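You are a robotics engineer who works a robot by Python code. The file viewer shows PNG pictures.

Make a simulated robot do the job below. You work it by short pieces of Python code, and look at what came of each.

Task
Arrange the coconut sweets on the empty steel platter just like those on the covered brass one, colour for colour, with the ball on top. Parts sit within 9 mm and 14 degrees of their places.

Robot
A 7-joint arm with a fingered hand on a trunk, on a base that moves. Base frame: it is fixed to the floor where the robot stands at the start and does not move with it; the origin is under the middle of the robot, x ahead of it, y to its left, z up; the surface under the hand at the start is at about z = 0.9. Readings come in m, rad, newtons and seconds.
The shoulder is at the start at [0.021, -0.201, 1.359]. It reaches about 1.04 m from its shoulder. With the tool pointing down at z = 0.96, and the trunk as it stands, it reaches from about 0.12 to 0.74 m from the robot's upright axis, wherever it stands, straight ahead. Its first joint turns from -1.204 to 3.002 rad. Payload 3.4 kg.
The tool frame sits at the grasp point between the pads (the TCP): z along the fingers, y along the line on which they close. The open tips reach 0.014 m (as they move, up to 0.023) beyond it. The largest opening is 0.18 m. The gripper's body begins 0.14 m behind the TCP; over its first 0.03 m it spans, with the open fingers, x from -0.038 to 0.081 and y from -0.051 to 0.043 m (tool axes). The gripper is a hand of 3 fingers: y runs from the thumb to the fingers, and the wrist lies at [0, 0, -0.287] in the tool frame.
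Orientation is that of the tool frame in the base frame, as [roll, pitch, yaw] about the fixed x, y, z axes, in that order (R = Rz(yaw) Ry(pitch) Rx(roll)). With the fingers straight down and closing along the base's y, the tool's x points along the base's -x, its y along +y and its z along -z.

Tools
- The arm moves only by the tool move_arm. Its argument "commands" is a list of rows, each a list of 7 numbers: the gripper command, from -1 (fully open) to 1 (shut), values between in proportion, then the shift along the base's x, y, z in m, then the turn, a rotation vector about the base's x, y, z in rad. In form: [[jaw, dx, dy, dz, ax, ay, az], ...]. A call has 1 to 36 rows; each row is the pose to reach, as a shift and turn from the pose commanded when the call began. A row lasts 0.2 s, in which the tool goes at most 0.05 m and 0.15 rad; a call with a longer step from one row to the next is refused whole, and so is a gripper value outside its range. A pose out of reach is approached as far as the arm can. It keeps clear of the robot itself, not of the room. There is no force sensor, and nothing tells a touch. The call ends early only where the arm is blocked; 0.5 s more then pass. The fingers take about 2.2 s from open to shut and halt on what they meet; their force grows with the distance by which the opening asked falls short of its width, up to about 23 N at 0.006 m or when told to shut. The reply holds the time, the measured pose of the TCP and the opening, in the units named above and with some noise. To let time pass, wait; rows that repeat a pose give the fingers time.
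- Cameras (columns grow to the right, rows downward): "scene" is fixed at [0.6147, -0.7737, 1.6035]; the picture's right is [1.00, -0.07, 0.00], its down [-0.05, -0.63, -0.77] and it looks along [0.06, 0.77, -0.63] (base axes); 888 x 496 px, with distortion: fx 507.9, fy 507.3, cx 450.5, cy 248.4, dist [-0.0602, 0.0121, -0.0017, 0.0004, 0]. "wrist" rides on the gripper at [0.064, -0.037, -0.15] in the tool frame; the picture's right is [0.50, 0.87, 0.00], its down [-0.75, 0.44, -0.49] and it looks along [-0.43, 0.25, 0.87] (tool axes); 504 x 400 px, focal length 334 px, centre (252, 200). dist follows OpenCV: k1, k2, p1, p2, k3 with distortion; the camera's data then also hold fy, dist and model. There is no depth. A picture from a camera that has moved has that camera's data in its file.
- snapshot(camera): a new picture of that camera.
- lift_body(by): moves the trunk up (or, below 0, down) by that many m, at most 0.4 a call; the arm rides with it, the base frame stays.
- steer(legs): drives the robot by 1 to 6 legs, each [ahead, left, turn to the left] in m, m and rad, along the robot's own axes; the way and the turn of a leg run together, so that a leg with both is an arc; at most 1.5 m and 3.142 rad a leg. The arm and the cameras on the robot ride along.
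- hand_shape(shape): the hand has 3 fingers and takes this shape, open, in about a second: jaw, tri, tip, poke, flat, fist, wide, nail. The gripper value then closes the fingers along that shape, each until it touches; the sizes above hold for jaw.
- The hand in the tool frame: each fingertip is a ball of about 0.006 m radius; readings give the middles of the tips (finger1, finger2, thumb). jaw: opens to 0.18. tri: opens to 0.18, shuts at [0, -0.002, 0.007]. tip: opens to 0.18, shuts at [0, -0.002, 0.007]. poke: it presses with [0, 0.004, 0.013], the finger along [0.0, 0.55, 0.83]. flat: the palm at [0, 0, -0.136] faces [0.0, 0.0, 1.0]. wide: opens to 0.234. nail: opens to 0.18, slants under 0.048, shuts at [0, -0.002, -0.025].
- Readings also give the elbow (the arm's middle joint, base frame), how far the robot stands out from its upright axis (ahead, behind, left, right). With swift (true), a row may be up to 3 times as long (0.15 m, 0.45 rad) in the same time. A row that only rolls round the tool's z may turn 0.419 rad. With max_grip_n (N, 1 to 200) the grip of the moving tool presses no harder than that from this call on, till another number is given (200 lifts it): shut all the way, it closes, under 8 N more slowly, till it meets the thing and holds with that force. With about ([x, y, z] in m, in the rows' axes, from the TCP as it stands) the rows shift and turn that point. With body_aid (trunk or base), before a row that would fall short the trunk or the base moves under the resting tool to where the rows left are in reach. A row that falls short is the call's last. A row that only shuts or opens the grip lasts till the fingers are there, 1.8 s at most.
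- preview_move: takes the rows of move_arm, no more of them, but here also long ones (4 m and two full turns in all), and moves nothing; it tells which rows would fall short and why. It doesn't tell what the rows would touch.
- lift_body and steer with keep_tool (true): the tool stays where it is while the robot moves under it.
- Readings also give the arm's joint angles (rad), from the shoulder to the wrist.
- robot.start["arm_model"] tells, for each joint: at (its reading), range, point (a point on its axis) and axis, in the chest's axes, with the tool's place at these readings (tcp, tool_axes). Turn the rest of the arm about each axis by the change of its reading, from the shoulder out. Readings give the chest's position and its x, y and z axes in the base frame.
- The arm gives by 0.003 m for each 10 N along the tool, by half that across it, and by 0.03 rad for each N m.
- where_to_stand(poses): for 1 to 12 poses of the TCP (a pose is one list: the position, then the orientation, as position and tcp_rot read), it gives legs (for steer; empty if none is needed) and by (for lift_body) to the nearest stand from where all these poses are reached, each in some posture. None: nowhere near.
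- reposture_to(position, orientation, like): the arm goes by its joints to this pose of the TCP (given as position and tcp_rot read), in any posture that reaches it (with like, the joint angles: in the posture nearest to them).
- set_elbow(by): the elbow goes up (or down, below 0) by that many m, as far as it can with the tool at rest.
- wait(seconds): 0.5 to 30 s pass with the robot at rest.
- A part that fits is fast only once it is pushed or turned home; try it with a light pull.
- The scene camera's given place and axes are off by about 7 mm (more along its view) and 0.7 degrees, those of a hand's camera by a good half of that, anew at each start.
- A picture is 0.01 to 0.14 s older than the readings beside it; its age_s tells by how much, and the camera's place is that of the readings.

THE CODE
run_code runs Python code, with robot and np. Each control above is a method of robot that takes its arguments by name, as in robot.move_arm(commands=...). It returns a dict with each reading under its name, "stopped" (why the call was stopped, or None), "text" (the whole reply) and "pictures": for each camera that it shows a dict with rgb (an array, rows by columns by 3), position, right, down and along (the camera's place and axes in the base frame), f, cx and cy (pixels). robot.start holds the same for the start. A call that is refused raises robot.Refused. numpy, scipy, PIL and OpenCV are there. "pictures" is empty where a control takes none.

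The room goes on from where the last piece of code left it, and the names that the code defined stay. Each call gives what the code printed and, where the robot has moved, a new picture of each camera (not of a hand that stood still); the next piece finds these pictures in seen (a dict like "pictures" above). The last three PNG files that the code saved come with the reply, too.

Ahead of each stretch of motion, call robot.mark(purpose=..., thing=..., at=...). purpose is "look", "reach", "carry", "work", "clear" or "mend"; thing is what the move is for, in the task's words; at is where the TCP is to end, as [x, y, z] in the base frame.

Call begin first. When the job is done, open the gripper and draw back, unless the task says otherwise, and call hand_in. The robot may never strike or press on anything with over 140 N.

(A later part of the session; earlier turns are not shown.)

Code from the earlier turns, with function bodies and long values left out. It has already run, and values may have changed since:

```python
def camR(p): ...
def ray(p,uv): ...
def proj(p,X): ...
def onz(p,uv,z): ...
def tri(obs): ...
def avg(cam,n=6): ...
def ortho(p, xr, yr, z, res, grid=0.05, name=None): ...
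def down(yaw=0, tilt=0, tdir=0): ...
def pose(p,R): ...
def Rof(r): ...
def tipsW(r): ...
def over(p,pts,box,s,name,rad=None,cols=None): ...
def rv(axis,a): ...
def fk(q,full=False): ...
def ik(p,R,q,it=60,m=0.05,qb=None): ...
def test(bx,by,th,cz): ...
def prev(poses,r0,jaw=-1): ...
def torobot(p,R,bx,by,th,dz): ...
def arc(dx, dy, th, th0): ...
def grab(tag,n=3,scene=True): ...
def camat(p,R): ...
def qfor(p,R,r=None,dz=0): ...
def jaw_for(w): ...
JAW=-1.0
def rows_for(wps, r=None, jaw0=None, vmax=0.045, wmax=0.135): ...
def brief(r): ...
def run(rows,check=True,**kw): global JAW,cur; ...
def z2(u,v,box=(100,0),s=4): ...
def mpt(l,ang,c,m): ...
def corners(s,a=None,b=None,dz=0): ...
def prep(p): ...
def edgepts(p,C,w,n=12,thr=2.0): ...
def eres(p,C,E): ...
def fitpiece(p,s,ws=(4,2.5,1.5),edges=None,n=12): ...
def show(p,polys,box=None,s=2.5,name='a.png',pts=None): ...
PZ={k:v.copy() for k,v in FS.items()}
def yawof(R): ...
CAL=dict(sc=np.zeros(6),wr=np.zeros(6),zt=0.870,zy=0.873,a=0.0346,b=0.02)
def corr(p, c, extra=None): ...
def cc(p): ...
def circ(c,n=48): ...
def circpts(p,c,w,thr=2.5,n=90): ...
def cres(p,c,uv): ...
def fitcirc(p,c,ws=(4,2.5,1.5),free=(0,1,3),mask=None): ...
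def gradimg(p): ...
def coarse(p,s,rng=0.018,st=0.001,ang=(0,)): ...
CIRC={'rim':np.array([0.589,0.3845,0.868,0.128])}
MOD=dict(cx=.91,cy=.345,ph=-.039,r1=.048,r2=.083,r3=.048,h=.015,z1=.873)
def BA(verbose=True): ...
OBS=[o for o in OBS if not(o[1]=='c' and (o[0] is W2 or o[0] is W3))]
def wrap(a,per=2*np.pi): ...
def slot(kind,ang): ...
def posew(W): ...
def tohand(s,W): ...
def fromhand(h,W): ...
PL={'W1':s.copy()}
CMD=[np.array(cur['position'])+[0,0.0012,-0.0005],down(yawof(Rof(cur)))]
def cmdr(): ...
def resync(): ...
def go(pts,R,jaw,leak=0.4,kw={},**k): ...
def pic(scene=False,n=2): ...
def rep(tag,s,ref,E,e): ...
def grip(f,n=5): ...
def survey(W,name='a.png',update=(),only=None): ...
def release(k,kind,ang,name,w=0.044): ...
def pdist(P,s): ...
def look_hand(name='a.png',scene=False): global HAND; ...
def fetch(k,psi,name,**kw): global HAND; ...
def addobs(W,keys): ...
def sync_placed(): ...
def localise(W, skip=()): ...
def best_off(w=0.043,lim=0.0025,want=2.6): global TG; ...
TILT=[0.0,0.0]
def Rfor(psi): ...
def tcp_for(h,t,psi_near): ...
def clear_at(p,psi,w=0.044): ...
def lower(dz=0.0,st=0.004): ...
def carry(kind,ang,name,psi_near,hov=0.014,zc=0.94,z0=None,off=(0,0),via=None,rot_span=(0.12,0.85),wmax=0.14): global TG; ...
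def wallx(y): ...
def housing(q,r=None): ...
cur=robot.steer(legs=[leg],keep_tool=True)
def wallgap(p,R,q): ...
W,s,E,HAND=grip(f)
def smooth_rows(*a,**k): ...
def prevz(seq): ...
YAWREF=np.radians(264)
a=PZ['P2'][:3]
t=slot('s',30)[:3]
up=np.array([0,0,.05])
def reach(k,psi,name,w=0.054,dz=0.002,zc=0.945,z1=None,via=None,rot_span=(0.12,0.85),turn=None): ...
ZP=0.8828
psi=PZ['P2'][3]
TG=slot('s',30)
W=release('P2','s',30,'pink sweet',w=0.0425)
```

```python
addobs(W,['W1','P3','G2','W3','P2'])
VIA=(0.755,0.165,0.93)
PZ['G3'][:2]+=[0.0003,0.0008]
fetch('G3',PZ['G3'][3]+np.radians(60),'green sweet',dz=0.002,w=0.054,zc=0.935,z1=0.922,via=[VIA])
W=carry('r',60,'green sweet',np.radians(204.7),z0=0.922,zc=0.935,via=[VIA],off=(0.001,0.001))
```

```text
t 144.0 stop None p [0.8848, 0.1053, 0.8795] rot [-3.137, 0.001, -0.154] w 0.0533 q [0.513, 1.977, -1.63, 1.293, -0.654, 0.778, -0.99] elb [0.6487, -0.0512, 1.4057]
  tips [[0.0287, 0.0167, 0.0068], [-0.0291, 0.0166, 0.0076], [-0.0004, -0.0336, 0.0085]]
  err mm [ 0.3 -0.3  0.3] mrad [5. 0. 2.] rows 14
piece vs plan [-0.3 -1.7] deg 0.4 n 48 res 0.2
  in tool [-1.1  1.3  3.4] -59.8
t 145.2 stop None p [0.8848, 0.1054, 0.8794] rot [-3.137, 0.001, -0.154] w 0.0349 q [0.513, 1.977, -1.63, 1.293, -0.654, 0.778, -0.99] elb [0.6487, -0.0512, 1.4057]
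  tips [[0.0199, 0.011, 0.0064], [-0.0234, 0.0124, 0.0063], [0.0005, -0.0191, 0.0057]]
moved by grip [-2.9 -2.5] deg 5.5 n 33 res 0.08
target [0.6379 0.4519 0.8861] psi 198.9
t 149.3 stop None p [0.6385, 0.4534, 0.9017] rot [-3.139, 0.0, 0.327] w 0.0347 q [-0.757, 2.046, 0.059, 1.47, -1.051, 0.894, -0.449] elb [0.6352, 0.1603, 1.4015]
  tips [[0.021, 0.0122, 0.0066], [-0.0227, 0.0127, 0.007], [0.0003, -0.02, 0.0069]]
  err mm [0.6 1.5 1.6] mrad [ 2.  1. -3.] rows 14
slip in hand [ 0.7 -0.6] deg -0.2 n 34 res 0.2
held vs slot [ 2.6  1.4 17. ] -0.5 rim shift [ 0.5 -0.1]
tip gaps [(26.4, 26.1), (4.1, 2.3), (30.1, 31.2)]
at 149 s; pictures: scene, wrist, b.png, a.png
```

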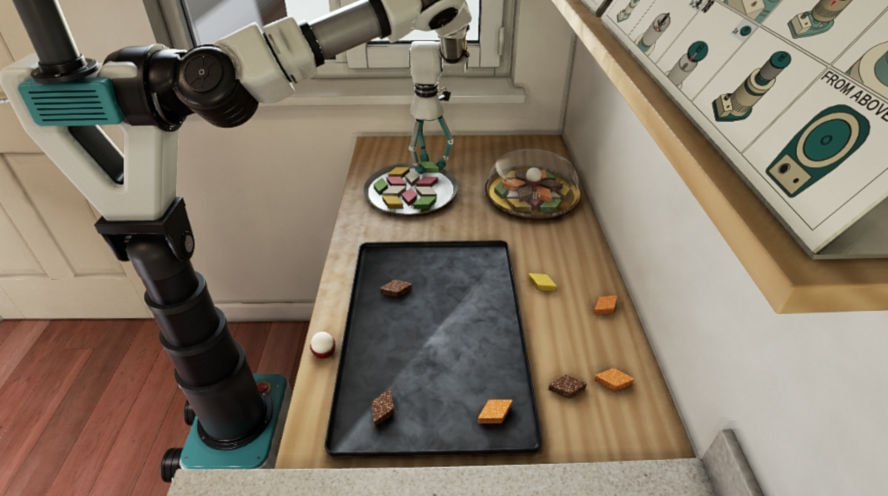

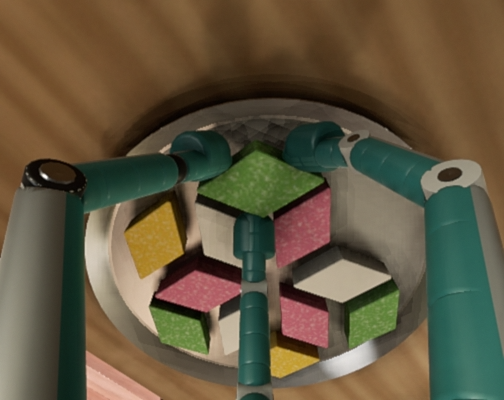

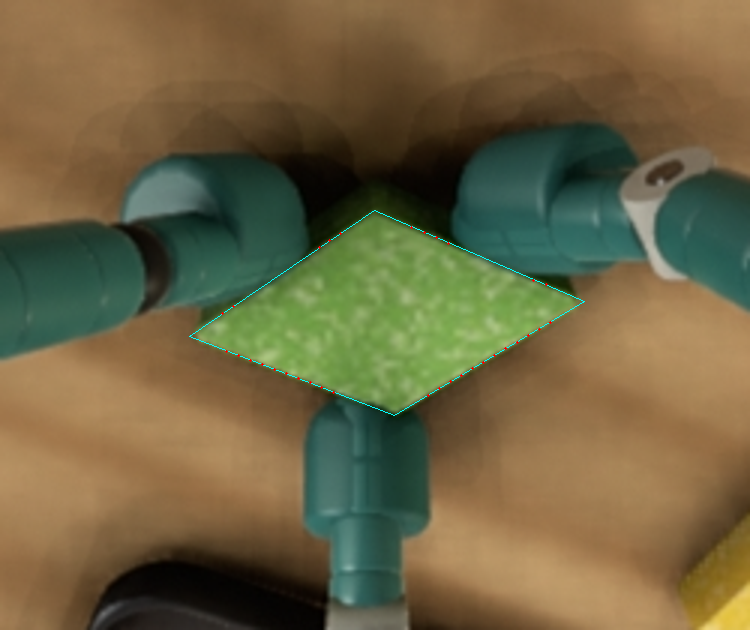

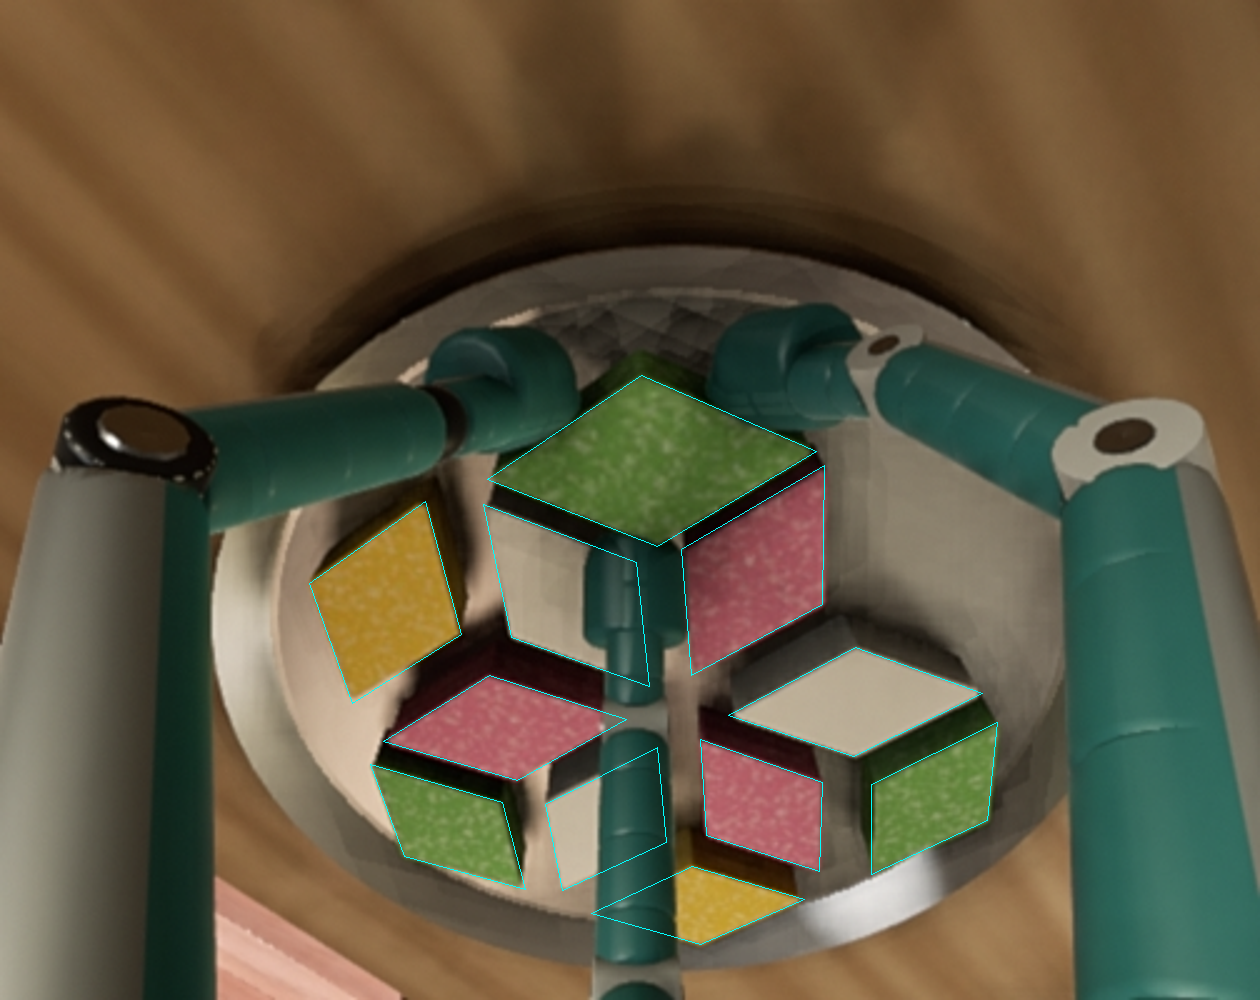

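```python
lower(-0.0007,st=0.0035)
W=look_hand(None)
W=release('G3','r',60,'green sweet',w=0.0435)
```

```text
t 150.3 stop None p [0.6399, 0.4527, 0.8872] rot [-3.14, 0.0, 0.327] w 0.0347 q [-0.81, 2.049, 0.075, 1.459, -1.044, 0.862, -0.452] elb [0.6333, 0.1667, 1.3948]
  tips [[0.021, 0.0122, 0.0066], [-0.0227, 0.0127, 0.007], [0.0003, -0.02, 0.0069]]
  err mm [2.7 0.2 1.8] mrad [ 2.  1. -7.] rows 3
slip in hand [ 0. -0.] deg 0.0 n 35 res 0.21
held vs slot [ 1.1 -0.3 -0.4] -0.3 rim shift [0.9 0.8]
tip gaps [(26.4, 26.1), (4.1, 2.3), (30.0, 31.2)]
t 151.3 stop None p [0.6396, 0.4526, 0.8871] rot [-3.139, 0.0, 0.327] w 0.042 q [-0.81, 2.049, 0.075, 1.461, -1.044, 0.86, -0.45] elb [0.6333, 0.1667, 1.3948]
  tips [[0.0245, 0.014, 0.0074], [-0.0258, 0.0151, 0.0074], [-0.0001, -0.0244, 0.0069]]
W1 off slot [ 1.9 -2.3] 1.3deg (moved 0.2)
P1 off slot [1.1 1. ] -0.7deg (moved 0.7)
W2 off slot [ 1.6 -0. ] -1.0deg (moved 1.5)
P3 off slot [-0.4 -0.8] 1.7deg (moved 0.1)
G1 off slot [2.1 0.9] -0.4deg (moved 0.5)
Y2 off slot [ 1.5 -1.1] -0.0deg (moved 1.2)
G2 off slot [ 1.6 -1.9] 1.9deg (moved 0.8)
Y1 off slot [2.6 1.1] 1.0deg (moved 0.2)
W3 off slot [-1.5 -2.7] -1.3deg (moved 3.6)
P2 off slot [1.5 1.8] -0.5deg (moved 0.6)
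G3 off slot [3.1 1.1] -1.8deg (moved 0.6)
at 151 s; pictures: scene, wrist, a.png
```

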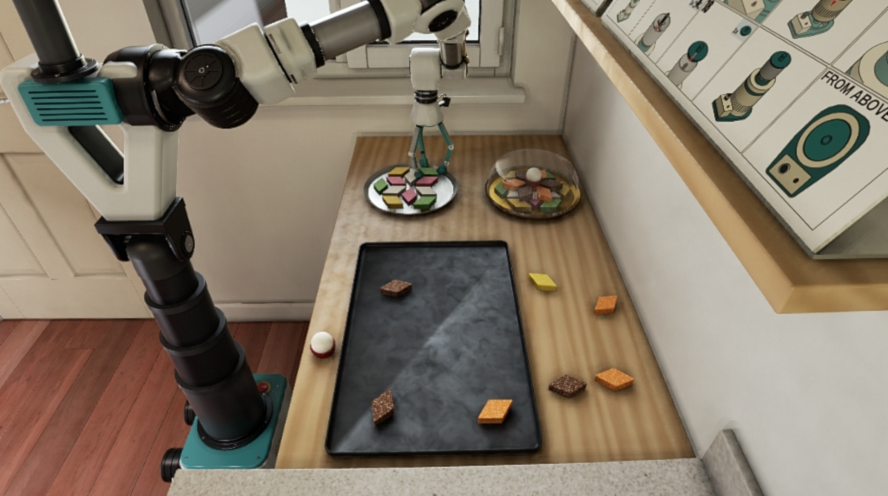

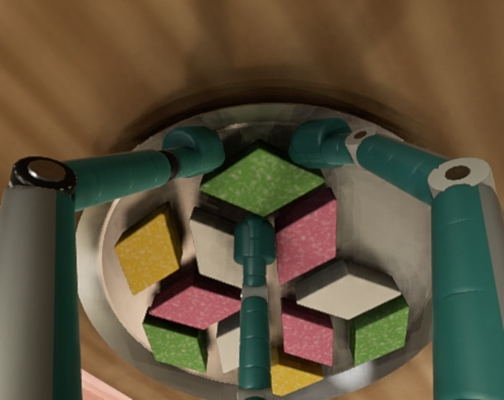

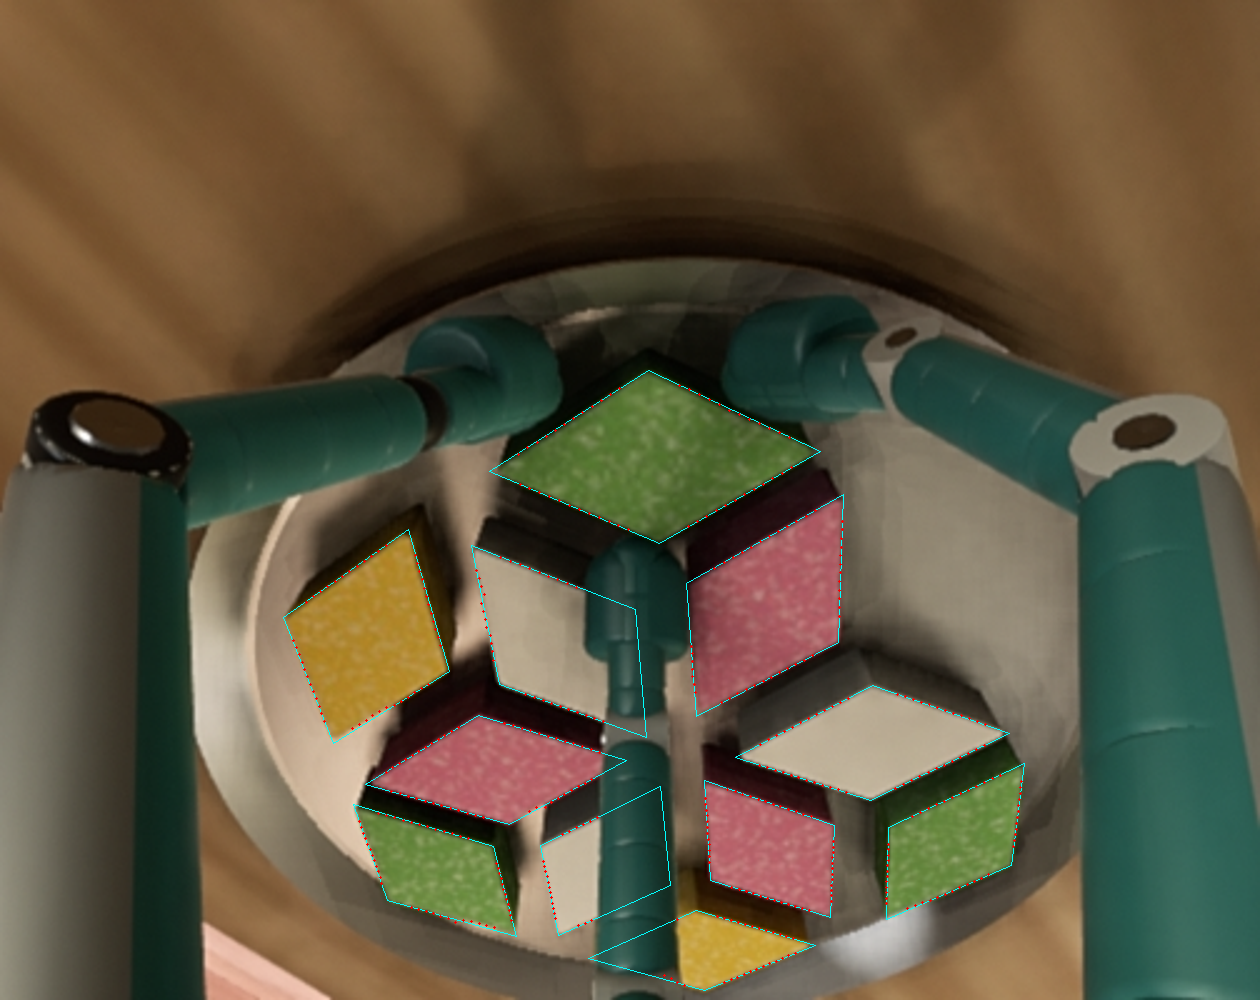

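```python
survey(W,None,update=('W3',),only=('W3',))
OBS=[o for o in OBS if o[2]!='W3p'];PZ.pop('W3p')
addobs(W,['W1','P2','G3','Y1','W3'])
fetch('Y3',PZ['Y3'][3]+np.radians(240),'yellow sweet',dz=0.002,w=0.054,zc=0.935,z1=0.922,via=[(0.735,0.17,0.93)])
W=carry('r',0,'yellow sweet',np.radians(144.7),z0=0.922,zc=0.935,via=[(0.735,0.17,0.93)],off=(0.001,0))
```

```text
W3 off slot [-1.4 -2.7] -1.3deg (moved 3.6)
t 155.7 stop None p [0.8594, -0.0085, 0.8788] rot [-3.141, 0.001, 0.337] w 0.053 q [0.822, 2.147, -1.953, 1.403, -0.738, 0.74, -1.593] elb [0.6154, -0.1291, 1.4166]
  tips [[0.0286, 0.0157, 0.0058], [-0.0283, 0.0173, 0.0072], [0.0004, -0.0328, 0.007]]
  err mm [-1.4 -1.4 -0.4] mrad [0. 1. 3.] rows 16
piece vs plan [1.4 0.9] deg 0.2 n 48 res 0.13
  in tool [ 1.2 -0.2  0.4] 120.1
t 157.0 stop None p [0.8594, -0.0084, 0.8786] rot [-3.141, 0.001, 0.337] w 0.0371 q [0.822, 2.145, -1.955, 1.403, -0.738, 0.74, -1.593] elb [0.6154, -0.1291, 1.4166]
  tips [[0.0217, 0.0121, 0.0069], [-0.0223, 0.012, 0.007], [0.0, -0.0236, 0.0069]]
moved by grip [-1.8 -3. ] deg 0.6 n 42 res 0.17
target [0.6723 0.3722 0.883 ] psi 144.0
t 161.1 stop None p [0.6717, 0.3714, 0.8958] rot [-3.14, 0.003, -0.629] w 0.0363 q [-0.531, 2.194, -0.494, 1.644, -0.7, 0.604, 0.204] elb [0.6139, 0.1438, 1.4641]
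  tips [[0.021, 0.0128, 0.0068], [-0.0218, 0.013, 0.0079], [-0.0004, -0.0216, 0.0077]]
  err mm [-0.6 -0.8 -1.2] mrad [3. 1. 0.] rows 14
slip in hand [-0.5 -0.7] deg 0.3 n 43 res 0.13
held vs slot [-1.4 -0.9 12.6] 0.1 rim shift [ 0.8 -0.5]
tip gaps [(26.1, 25.9), (4.1, 2.3), (25.8, 25.7)]
at 161 s; pictures: scene, wrist, b.png, a.png
```

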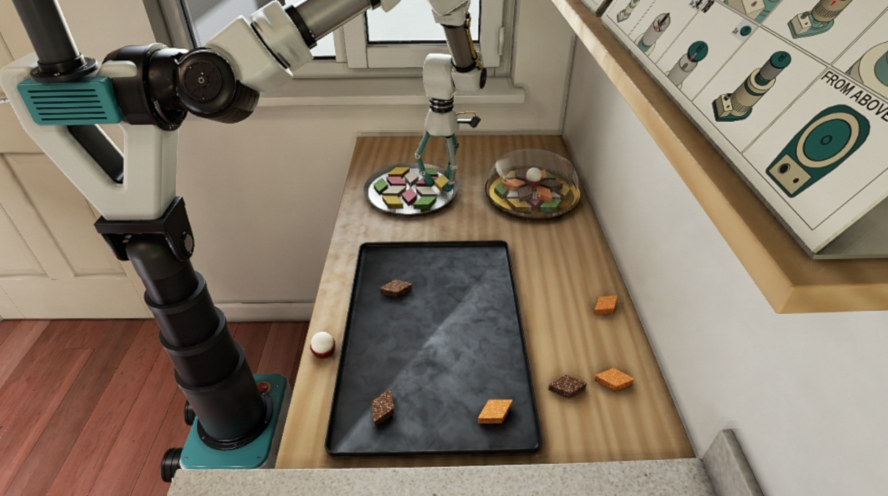

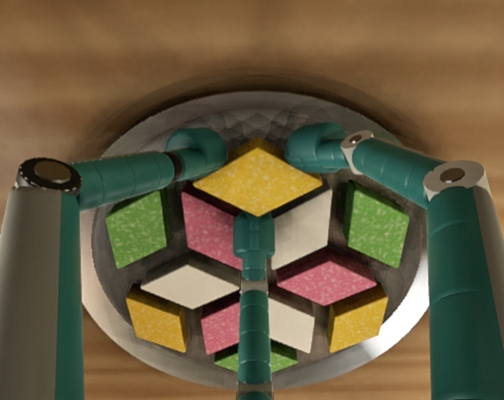

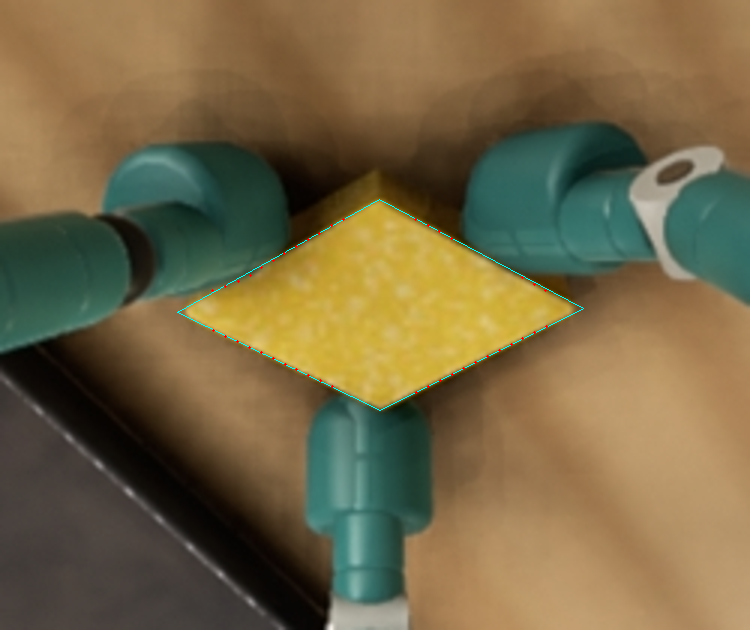

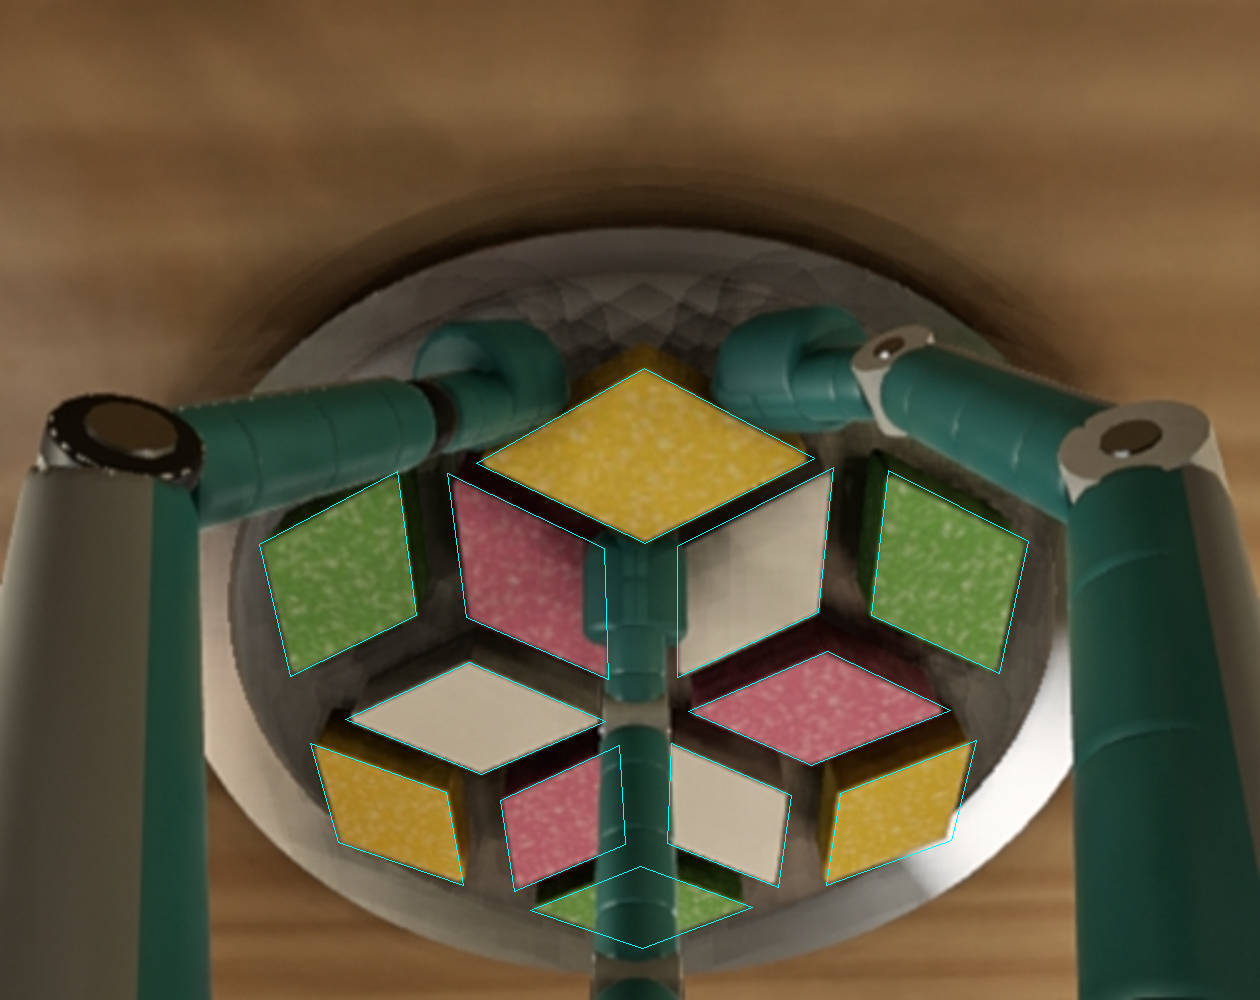

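```python
TG[:2]+=[0.0003,-0.001]
lower(-0.0003,st=0.0035)
W=look_hand(None)
W=release('Y3','r',0,'yellow sweet',w=0.043)
addobs(W,['W1','P2','G3','G2','W3','P1','Y1','Y2','Y3'])
x,idx,sd=BA(False);sync_placed();print(CAL['zp'],CAL['zt'],CIRC['rim'],MOD)
```

```text
t 162.0 stop None p [0.6726, 0.3717, 0.8829] rot [3.133, -0.002, -0.63] w 0.0363 q [-0.583, 2.18, -0.463, 1.621, -0.7, 0.599, 0.202] elb [0.6172, 0.1548, 1.4543]
  tips [[0.021, 0.0128, 0.0068], [-0.0218, 0.013, 0.0079], [-0.0004, -0.0216, 0.0077]]
  err mm [-0.5 -0.2  0.2] mrad [-8.  3.  4.] rows 3
slip in hand [ 0.  -0.1] deg -0.4 n 42 res 0.08
held vs slot [ 0.4 -0.4 -0.1] -0.3 rim shift [0.1 0.5]
tip gaps [(26.1, 26.0), (5.0, 3.3), (26.3, 26.3)]
t 163.1 stop None p [0.6724, 0.3717, 0.8831] rot [3.134, -0.002, -0.63] w 0.0443 q [-0.581, 2.18, -0.463, 1.621, -0.7, 0.599, 0.202] elb [0.6172, 0.1548, 1.4543]
  tips [[0.0231, 0.0139, 0.007], [-0.0238, 0.0138, 0.0068], [-0.0002, -0.0269, 0.0073]]
W1 off slot [ 1.7 -2.6] 1.0deg (moved 0.2)
P1 off slot [1.  0.5] -0.5deg (moved 0.2)
W2 off slot [ 0.6 -0.2] -1.2deg (moved 0.8)
P3 off slot [-0.3 -0.9] 1.8deg (moved 0.2)
G1 off slot [2.  0.9] 0.1deg (moved 0.5)
Y2 off slot [ 1.  -1.7] 0.3deg (moved 0.5)
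G2 off slot [ 1.5 -2.5] 1.4deg (moved 0.2)
Y1 off slot [2.7 1.1] 0.4deg (moved 0.3)
W3 off slot [-1.4 -2.4] -1.1deg (moved 0.3)
P2 off slot [1.9 1.6] -0.5deg (moved 0.5)
G3 off slot [3.5 0.9] -1.7deg (moved 0.4)
Y3 off slot [ 1.7 -1.3] -0.2deg (moved 0.3)
{'W1': ([2.0, -2.5], 0.8), 'P1': ([1.1, 0.4], -0.6), 'W2': ([0.4, -0.8], -1.0), 'P3': ([-0.2, -0.6], 1.2), 'G1': ([1.8, 0.7], 0.5), 'Y2': ([0.8, -2.0], 0.1), 'G2': ([1.7, -2.6], 1.7), 'Y1': ([2.5, 1.4], 0.7), 'W3': ([-1.4, -2.3], -1.4), 'P2': ([2.0, 2.0], -0.4), 'G3': ([3.5, 1.3], -1.7), 'Y3': ([1.9, -1.1], -0.1)}
0.8831647302676059 0.8776561710019583 [0.58782205 0.37905952 0.87814013 0.12475357] {'cx': np.float64(0.9080564714017445), 'cy': np.float64(0.34249289742609357), 'ph': np.float64(-0.03777690905067036), 'r1': np.float64(0.04633955442329576), 'r2': np.float64(0.08123102365132187), 'r3': np.float64(0.04692582946190549), 'h': np.float64(0.014750367245175993), 'z1': np.float64(0.8808256973663885)}
at 163 s; pictures: scene, wrist, a.png
```

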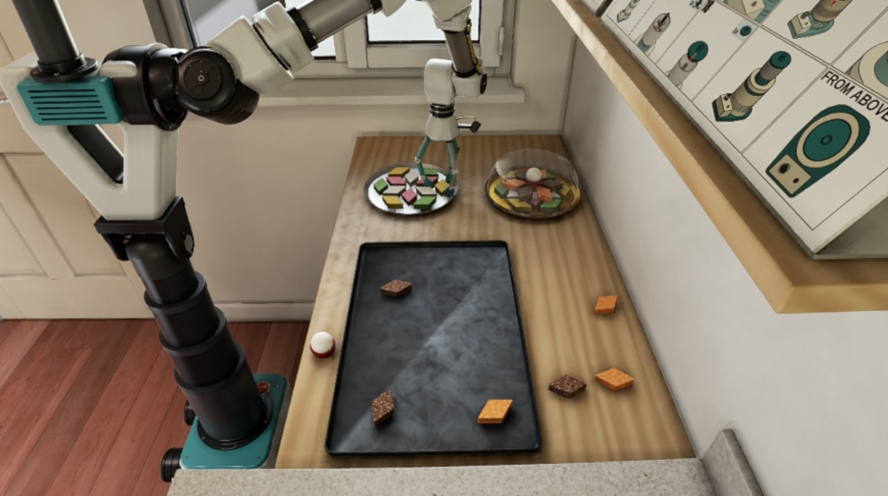

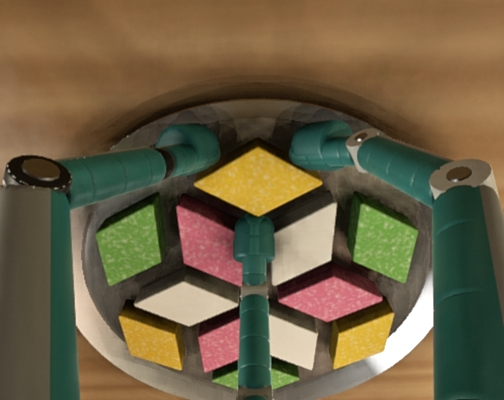

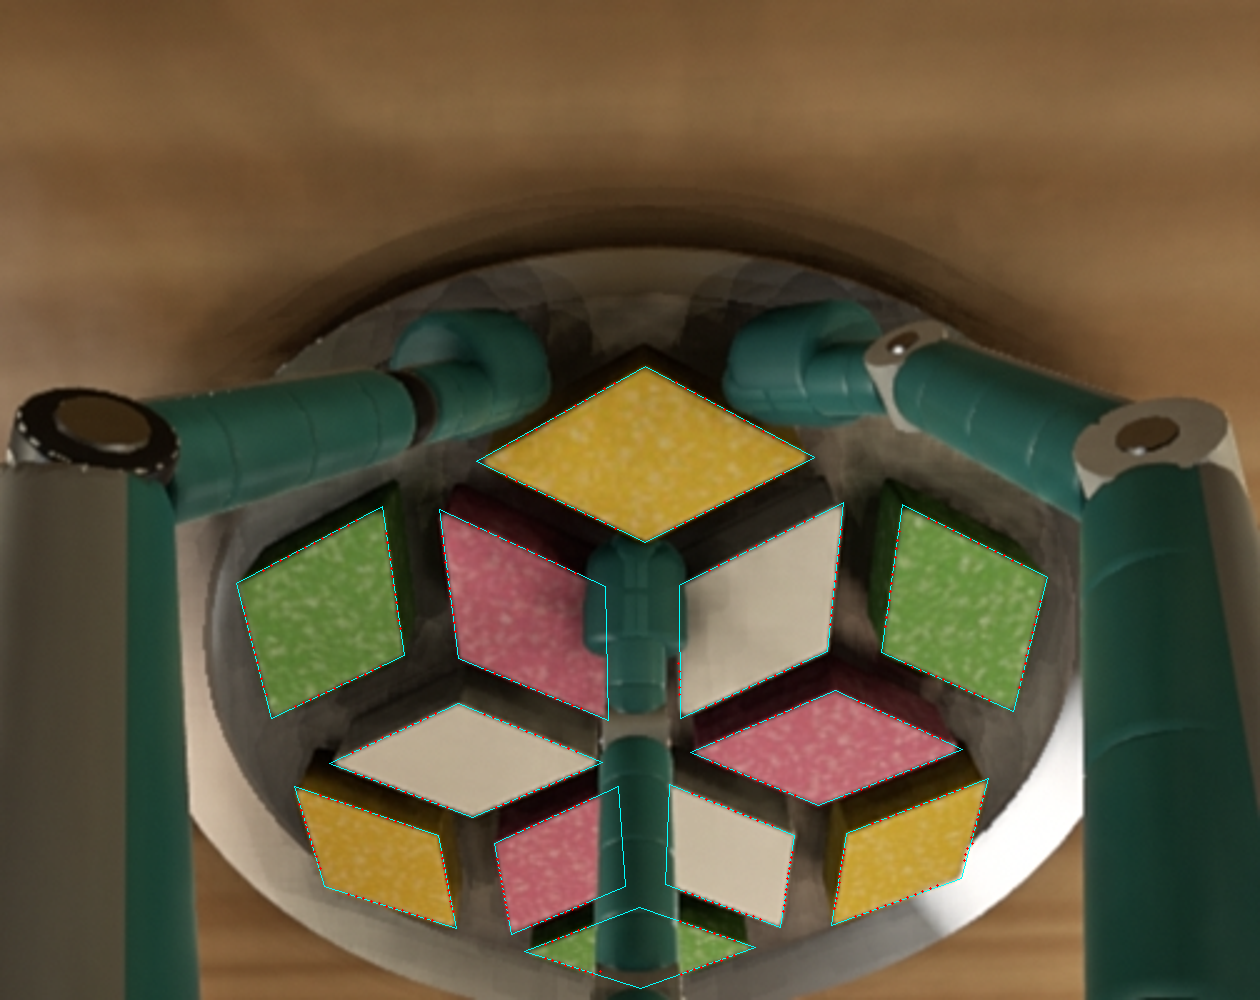

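```python
ZP=0.883
for v in PL.values(): v[2]=ZP
TILT[:]=[np.radians(5),np.radians(-30)]
psi=PZ['O3'][3];print(PZ['O3'],qfor(PZ['O3'][:3],Rfor(psi)))
fetch('O3',psi,'orange sweet',dz=0.0025,w=0.052,zc=0.935,z1=0.915,via=[(0.75,0.15,0.93)],rot_span=(0.08,0.75))
print(wallgap(cur['position'],Rof(cur),cur['joint angles']),tipsW(cur)[:,2].round(4))
```

```text
[ 0.97576897 -0.08355993  0.87765617  0.55699591] (array([ 0.4 ,  1.88, -2.18,  1.05,  0.32,  0.75,  0.57]), np.float64(0.0), array([ 0.66, -0.04,  1.38]))
t 167.8 stop None p [0.9758, -0.0838, 0.8803] rot [-3.103, 0.074, -2.587] w 0.0508 q [0.436, 1.93, -2.161, 1.094, 0.243, 0.731, 0.606] elb [0.6525, -0.0486, 1.3918]
  tips [[0.0279, 0.0156, 0.0077], [-0.0277, 0.016, 0.0065], [0.0003, -0.0319, 0.0082]]
  err mm [ 0.6 -0.2  0.2] mrad [ 4.  4. -4.] rows 21
piece vs plan [0.8 1.3] deg -0.3 n 48 res 0.25
  in tool [-2.2  0.2  3. ] -0.1
t 169.6 stop None p [0.9754, -0.0831, 0.879] rot [-3.099, 0.076, -2.584] w 0.036 q [0.433, 1.932, -2.154, 1.101, 0.237, 0.724, 0.609] elb [0.6522, -0.05, 1.3956]
  tips [[0.0206, 0.0126, 0.0072], [-0.0224, 0.0127, 0.0072], [-0.0006, -0.0243, 0.0066]]
moved by grip [-0.4  1. ] deg 0.2 n 41 res 0.19
(np.float64(0.027), array([ 0.95 , -0.084,  1.165])) [0.8697 0.873  0.8735]
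at 170 s; pictures: scene, wrist, b.png
```

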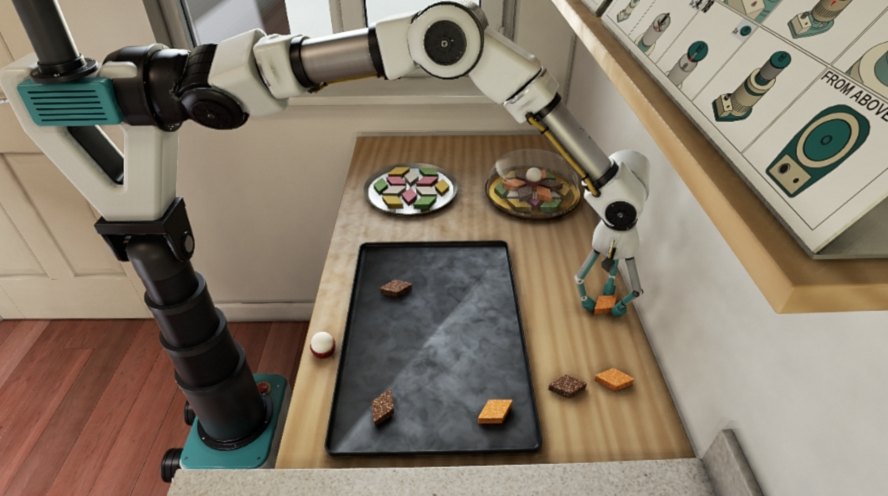

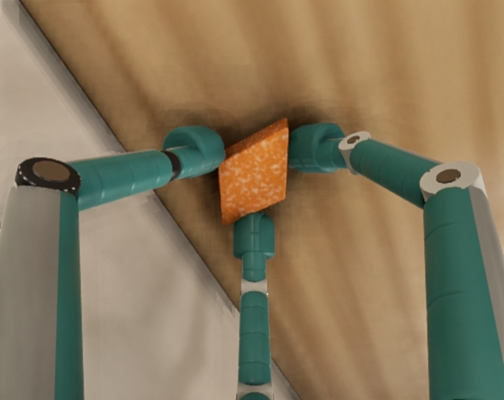

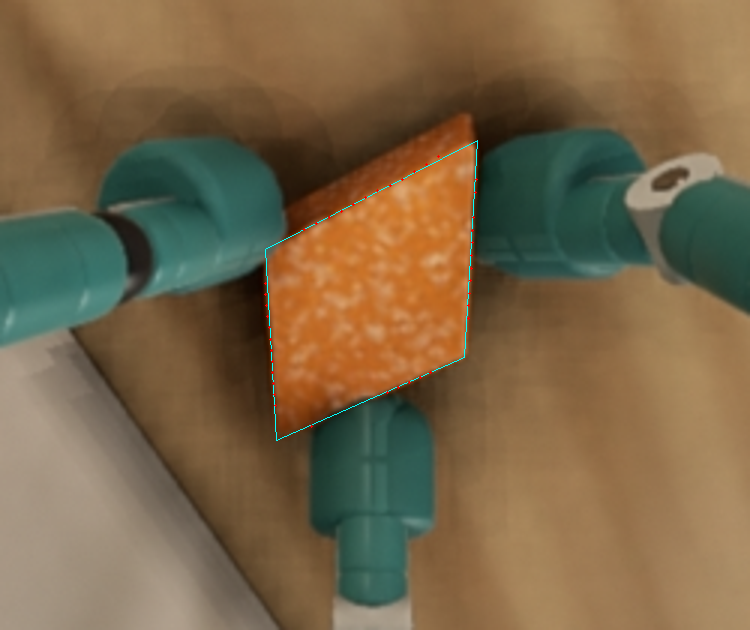

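```python
def carry(kind,ang,name,psi_near,hov=0.014,zc=0.94,z0=None,off=(0,0),via=None,rot_span=(0.12,0.85),wmax=0.146,back=0.0):
    global TG
    TG=slot(kind,ang);TG[:2]+=off
    p,psi=tcp_for(HAND,TG,psi_near);print('target',p.round(4),'psi',np.degrees(psi).round(1))
    assert abs(wrap(psi-psi_near))<0.25
    robot.mark(purpose='carry',thing=name,at=list(map(float,p)))
    p0=CMD[0]
    go([np.r_[p0[0]-back,p0[1],z0 or zc]]+(via or [])+[np.r_[p[:2],max(zc,p[2]+hov+0.03)],p+[0,0,hov]],Rfor(psi),1,v0=0.008,v1=0.008,acc=0.011,rad=0.026,rot_span=rot_span,wmax=wmax)
    return look_hand()
W=carry('t',60,'orange sweet',np.radians(54.7),z0=0.917,zc=0.94,via=[(0.75,0.15,0.935)],back=0.006,hov=0.012)
```

```text
target [0.6131 0.4145 0.9011] psi 54.7
t 174.4 stop None p [0.6136, 0.4137, 0.9125] rot [-3.099, 0.075, -2.185] w 0.0354 q [-0.677, 2.532, -0.517, 1.841, -0.297, 0.342, 1.642] elb [0.5287, 0.2334, 1.517]
  tips [[0.0202, 0.011, 0.0068], [-0.0224, 0.0127, 0.0072], [-0.0006, -0.0243, 0.0066]]
  err mm [ 0.5 -0.8 -0.6] mrad [0. 1. 1.] rows 18
slip in hand [ 1.6 -0.1] deg 1.5 n 42 res 0.19
held vs slot [ 1.2 -0.1 11.9] 1.6 rim shift [0.  0.7]
tip gaps [(99.0, 99.0), (99.0, 99.0), (99.0, 99.0)]
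at 174 s; pictures: scene, wrist, a.png
```

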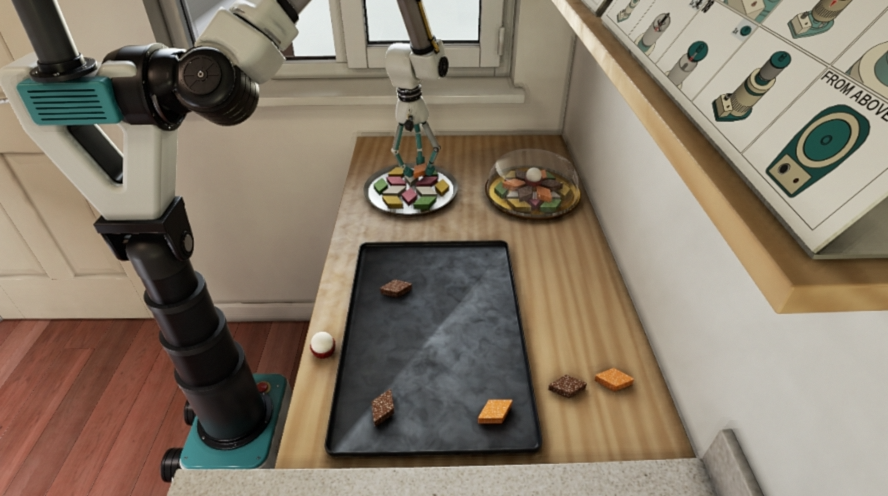

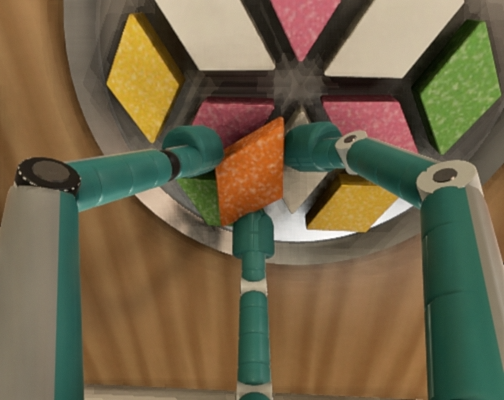

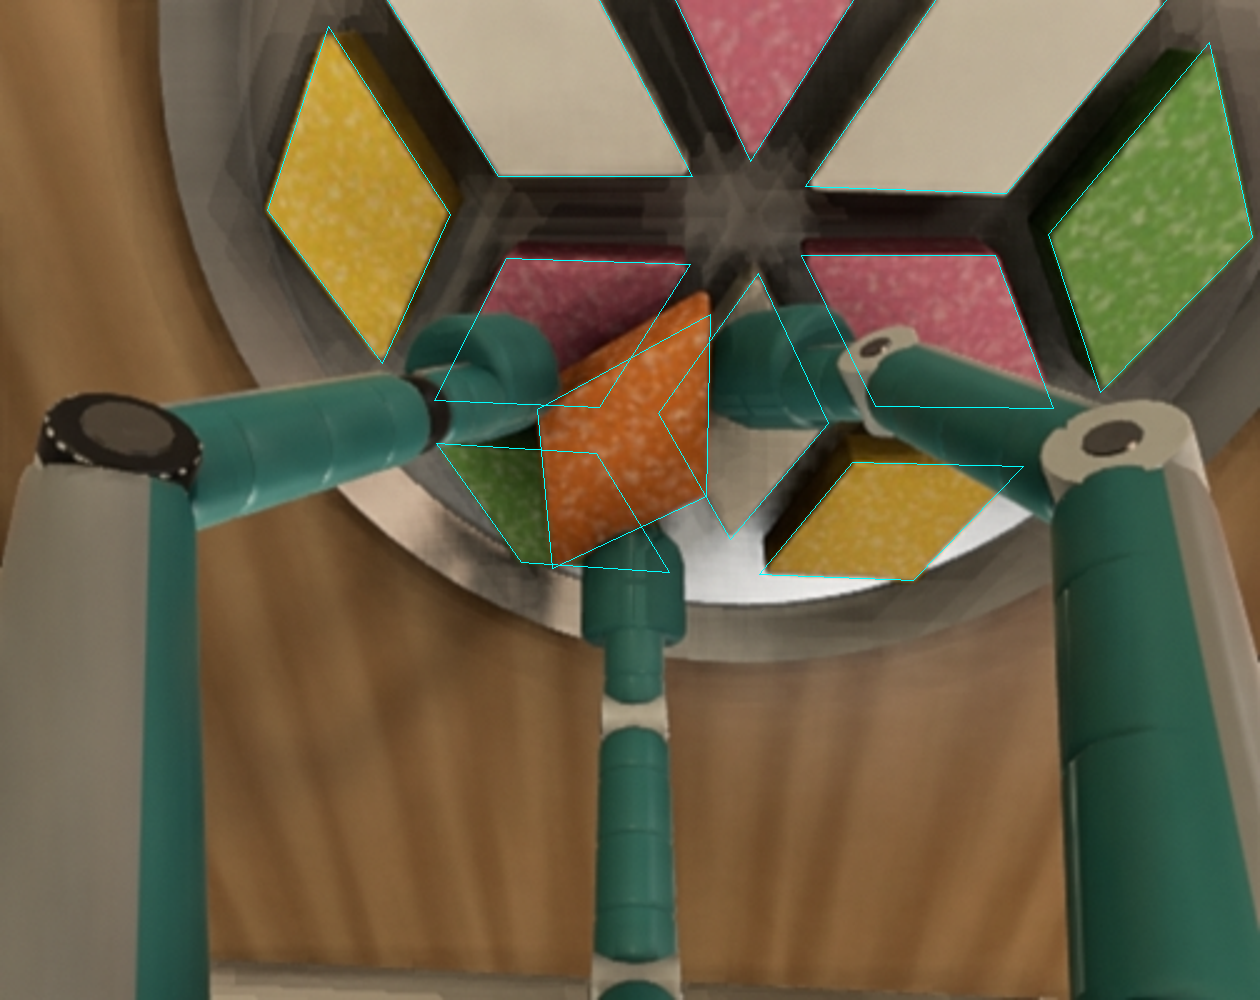

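```python
addobs(W,['W1','P1','W2','G1','Y3'])
lower(0.0,st=0.003)
W=look_hand(None)
W=release('O3','t',60,'orange sweet',w=0.045)
```

```text
t 175.3 stop None p [0.61, 0.4158, 0.9003] rot [-3.098, 0.074, -2.209] w 0.0354 q [-0.7, 2.505, -0.482, 1.819, -0.382, 0.347, 1.747] elb [0.5335, 0.2334, 1.5067]
  tips [[0.0202, 0.011, 0.0068], [-0.0224, 0.0127, 0.0072], [-0.0006, -0.0243, 0.0066]]
  err mm [-1.5  1.1 -0.8] mrad [-1.  1.  4.] rows 3
slip in hand [-0.  -0.3] deg -0.0 n 43 res 0.22
held vs slot [-1.1 -0.3  0.6] 0.1 rim shift [-0.4  1.3]
tip gaps [(99.0, 99.0), (99.0, 99.0), (99.0, 99.0)]
t 176.5 stop None p [0.6099, 0.416, 0.9005] rot [-3.099, 0.074, -2.21] w 0.044 q [-0.7, 2.505, -0.482, 1.819, -0.382, 0.347, 1.747] elb [0.5335, 0.2334, 1.5067]
  tips [[0.0251, 0.0142, 0.0078], [-0.0251, 0.0136, 0.0061], [-0.0009, -0.0292, 0.0081]]
W1 off slot [ 1.9 -2.7] 1.3deg (moved 0.2)
P1 off slot [1.1 0.6] -0.3deg (moved 0.2)
W2 off slot [ 0.6 -0.2] -1.0deg (moved 0.6)
P3 off slot [-0.6 -0.8] 1.0deg (moved 0.4)
G1 off slot [1.4 1. ] 0.5deg (moved 0.5)
Y1 off slot [2.5 1.3] 0.7deg (moved 0.1)
W3 off slot [-1.2 -2.1] -1.7deg (moved 0.3)
P2 off slot [2.7 1.6] -0.8deg (moved 0.8)
G3 off slot [3.5 1.3] -1.7deg (moved 0.1)
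Y3 off slot [ 2.2 -1.3] -0.3deg (moved 0.4)
O3 off slot [-0.7  0.1] 0.3deg (moved 1.3)
at 177 s; pictures: scene, wrist, a.png
```

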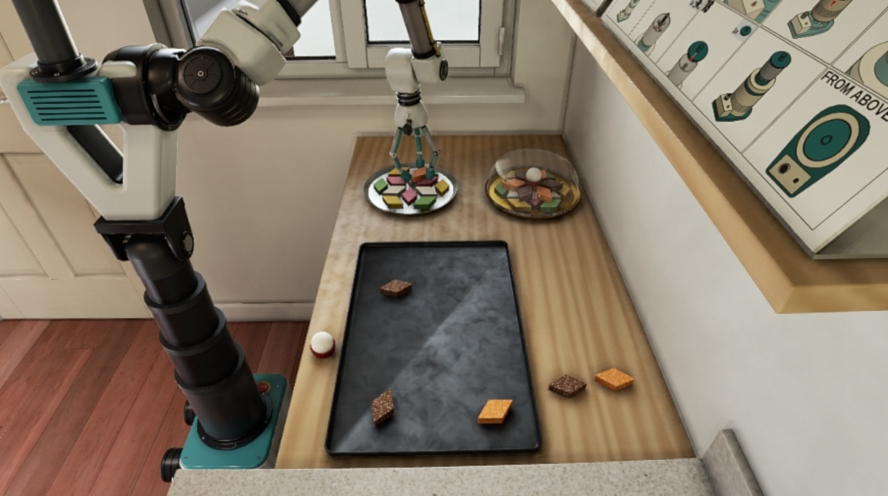

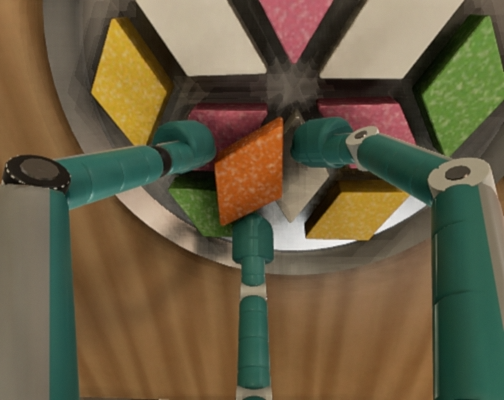

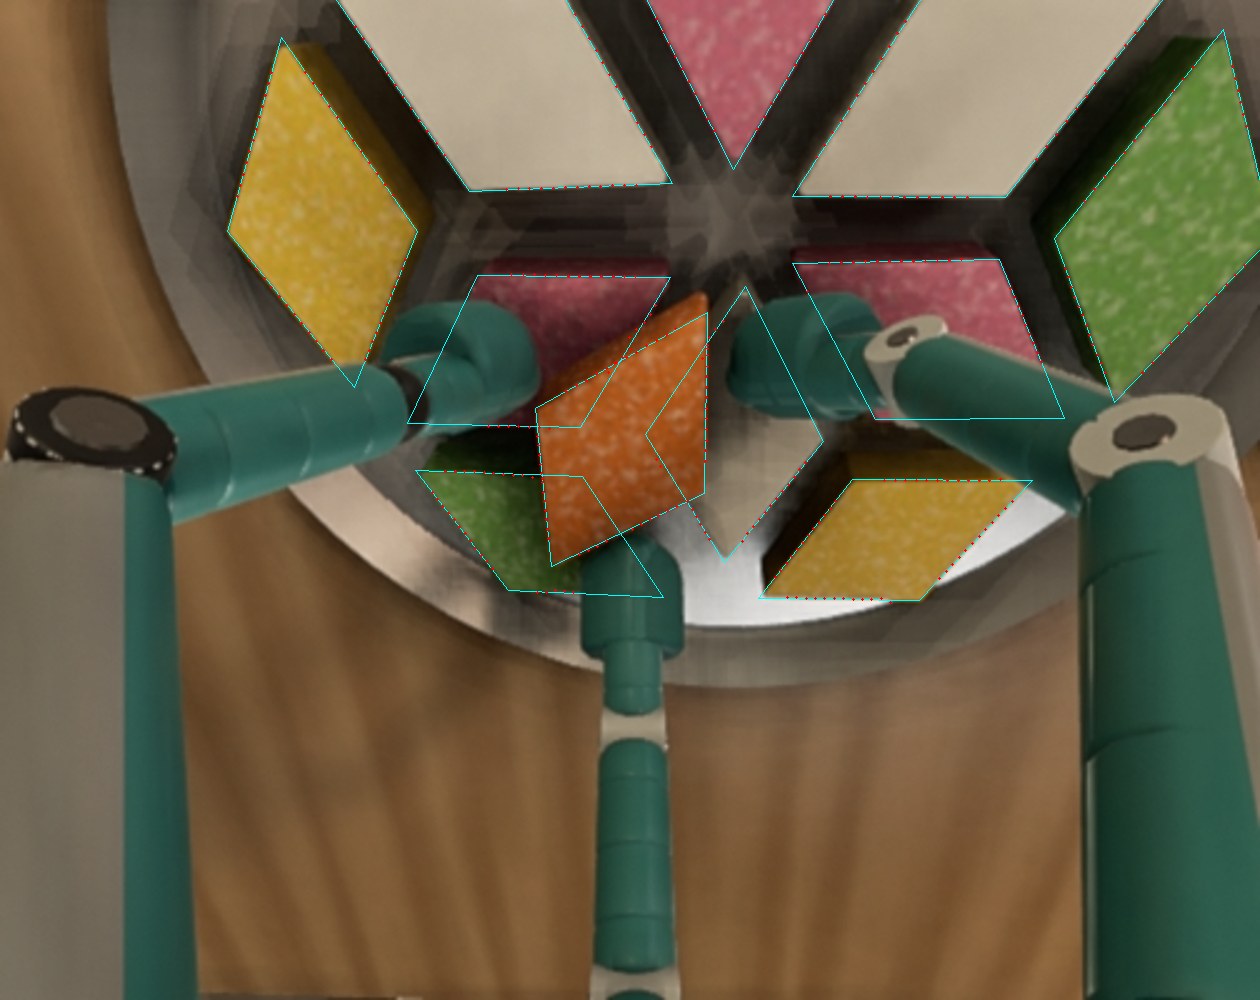

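```python
TILT[:]=[0,0]
fetch('B3',PZ['B3'][3]+np.radians(60),'brown sweet',dz=0.002,w=0.054,zc=0.95,z1=0.922)
W=carry('t',0,'brown sweet',np.radians(54.7),z0=0.922,zc=0.945,hov=0.014)
```

```text
t 181.9 stop None p [0.8511, -0.27, 0.8795] rot [3.14, 0.002, -2.137] w 0.0521 q [1.215, 2.417, -2.36, 1.117, -0.675, 0.883, 0.333] elb [0.5462, -0.2485, 1.3757]
  tips [[0.0293, 0.0159, 0.0089], [-0.028, 0.017, 0.0064], [0.0002, -0.0334, 0.0082]]
  err mm [ 1.2  1.3 -0.2] mrad [ 3.  0. -2.] rows 21
piece vs plan [1.5 1.5] deg 0.8 n 47 res 0.45
  in tool [-1.5 -0.7  2.5] -59.1
t 183.2 stop None p [0.8511, -0.27, 0.8794] rot [3.14, 0.002, -2.137] w 0.0351 q [1.216, 2.417, -2.36, 1.117, -0.675, 0.885, 0.333] elb [0.5462, -0.2485, 1.3757]
  tips [[0.0194, 0.0106, 0.0074], [-0.0229, 0.0128, 0.0078], [-0.0006, -0.0219, 0.0068]]
moved by grip [1.5 1.5] deg 1.2 n 27 res 0.52
target [0.6314 0.3725 0.9004] psi 52.6
t 188.3 stop None p [0.6309, 0.3732, 0.9145] rot [-3.14, -0.002, -2.226] w 0.0347 q [-0.471, 2.224, -0.459, 1.744, -0.817, 0.623, 1.967] elb [0.6049, 0.146, 1.4804]
  tips [[0.0206, 0.0119, 0.0063], [-0.0229, 0.0128, 0.0078], [-0.0006, -0.0219, 0.0068]]
  err mm [-0.5  0.7  0.1] mrad [-3. -0. -2.] rows 19
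slip in hand [ 1.2 -0.5] deg -1.8 n 29 res 0.5
held vs slot [ 0.   0.2 14.2] -1.9 rim shift [-1.   0.7]
tip gaps [(23.7, 23.7), (1.5, 0.0), (42.7, 47.9)]
at 188 s; pictures: scene, wrist, b.png, a.png
```

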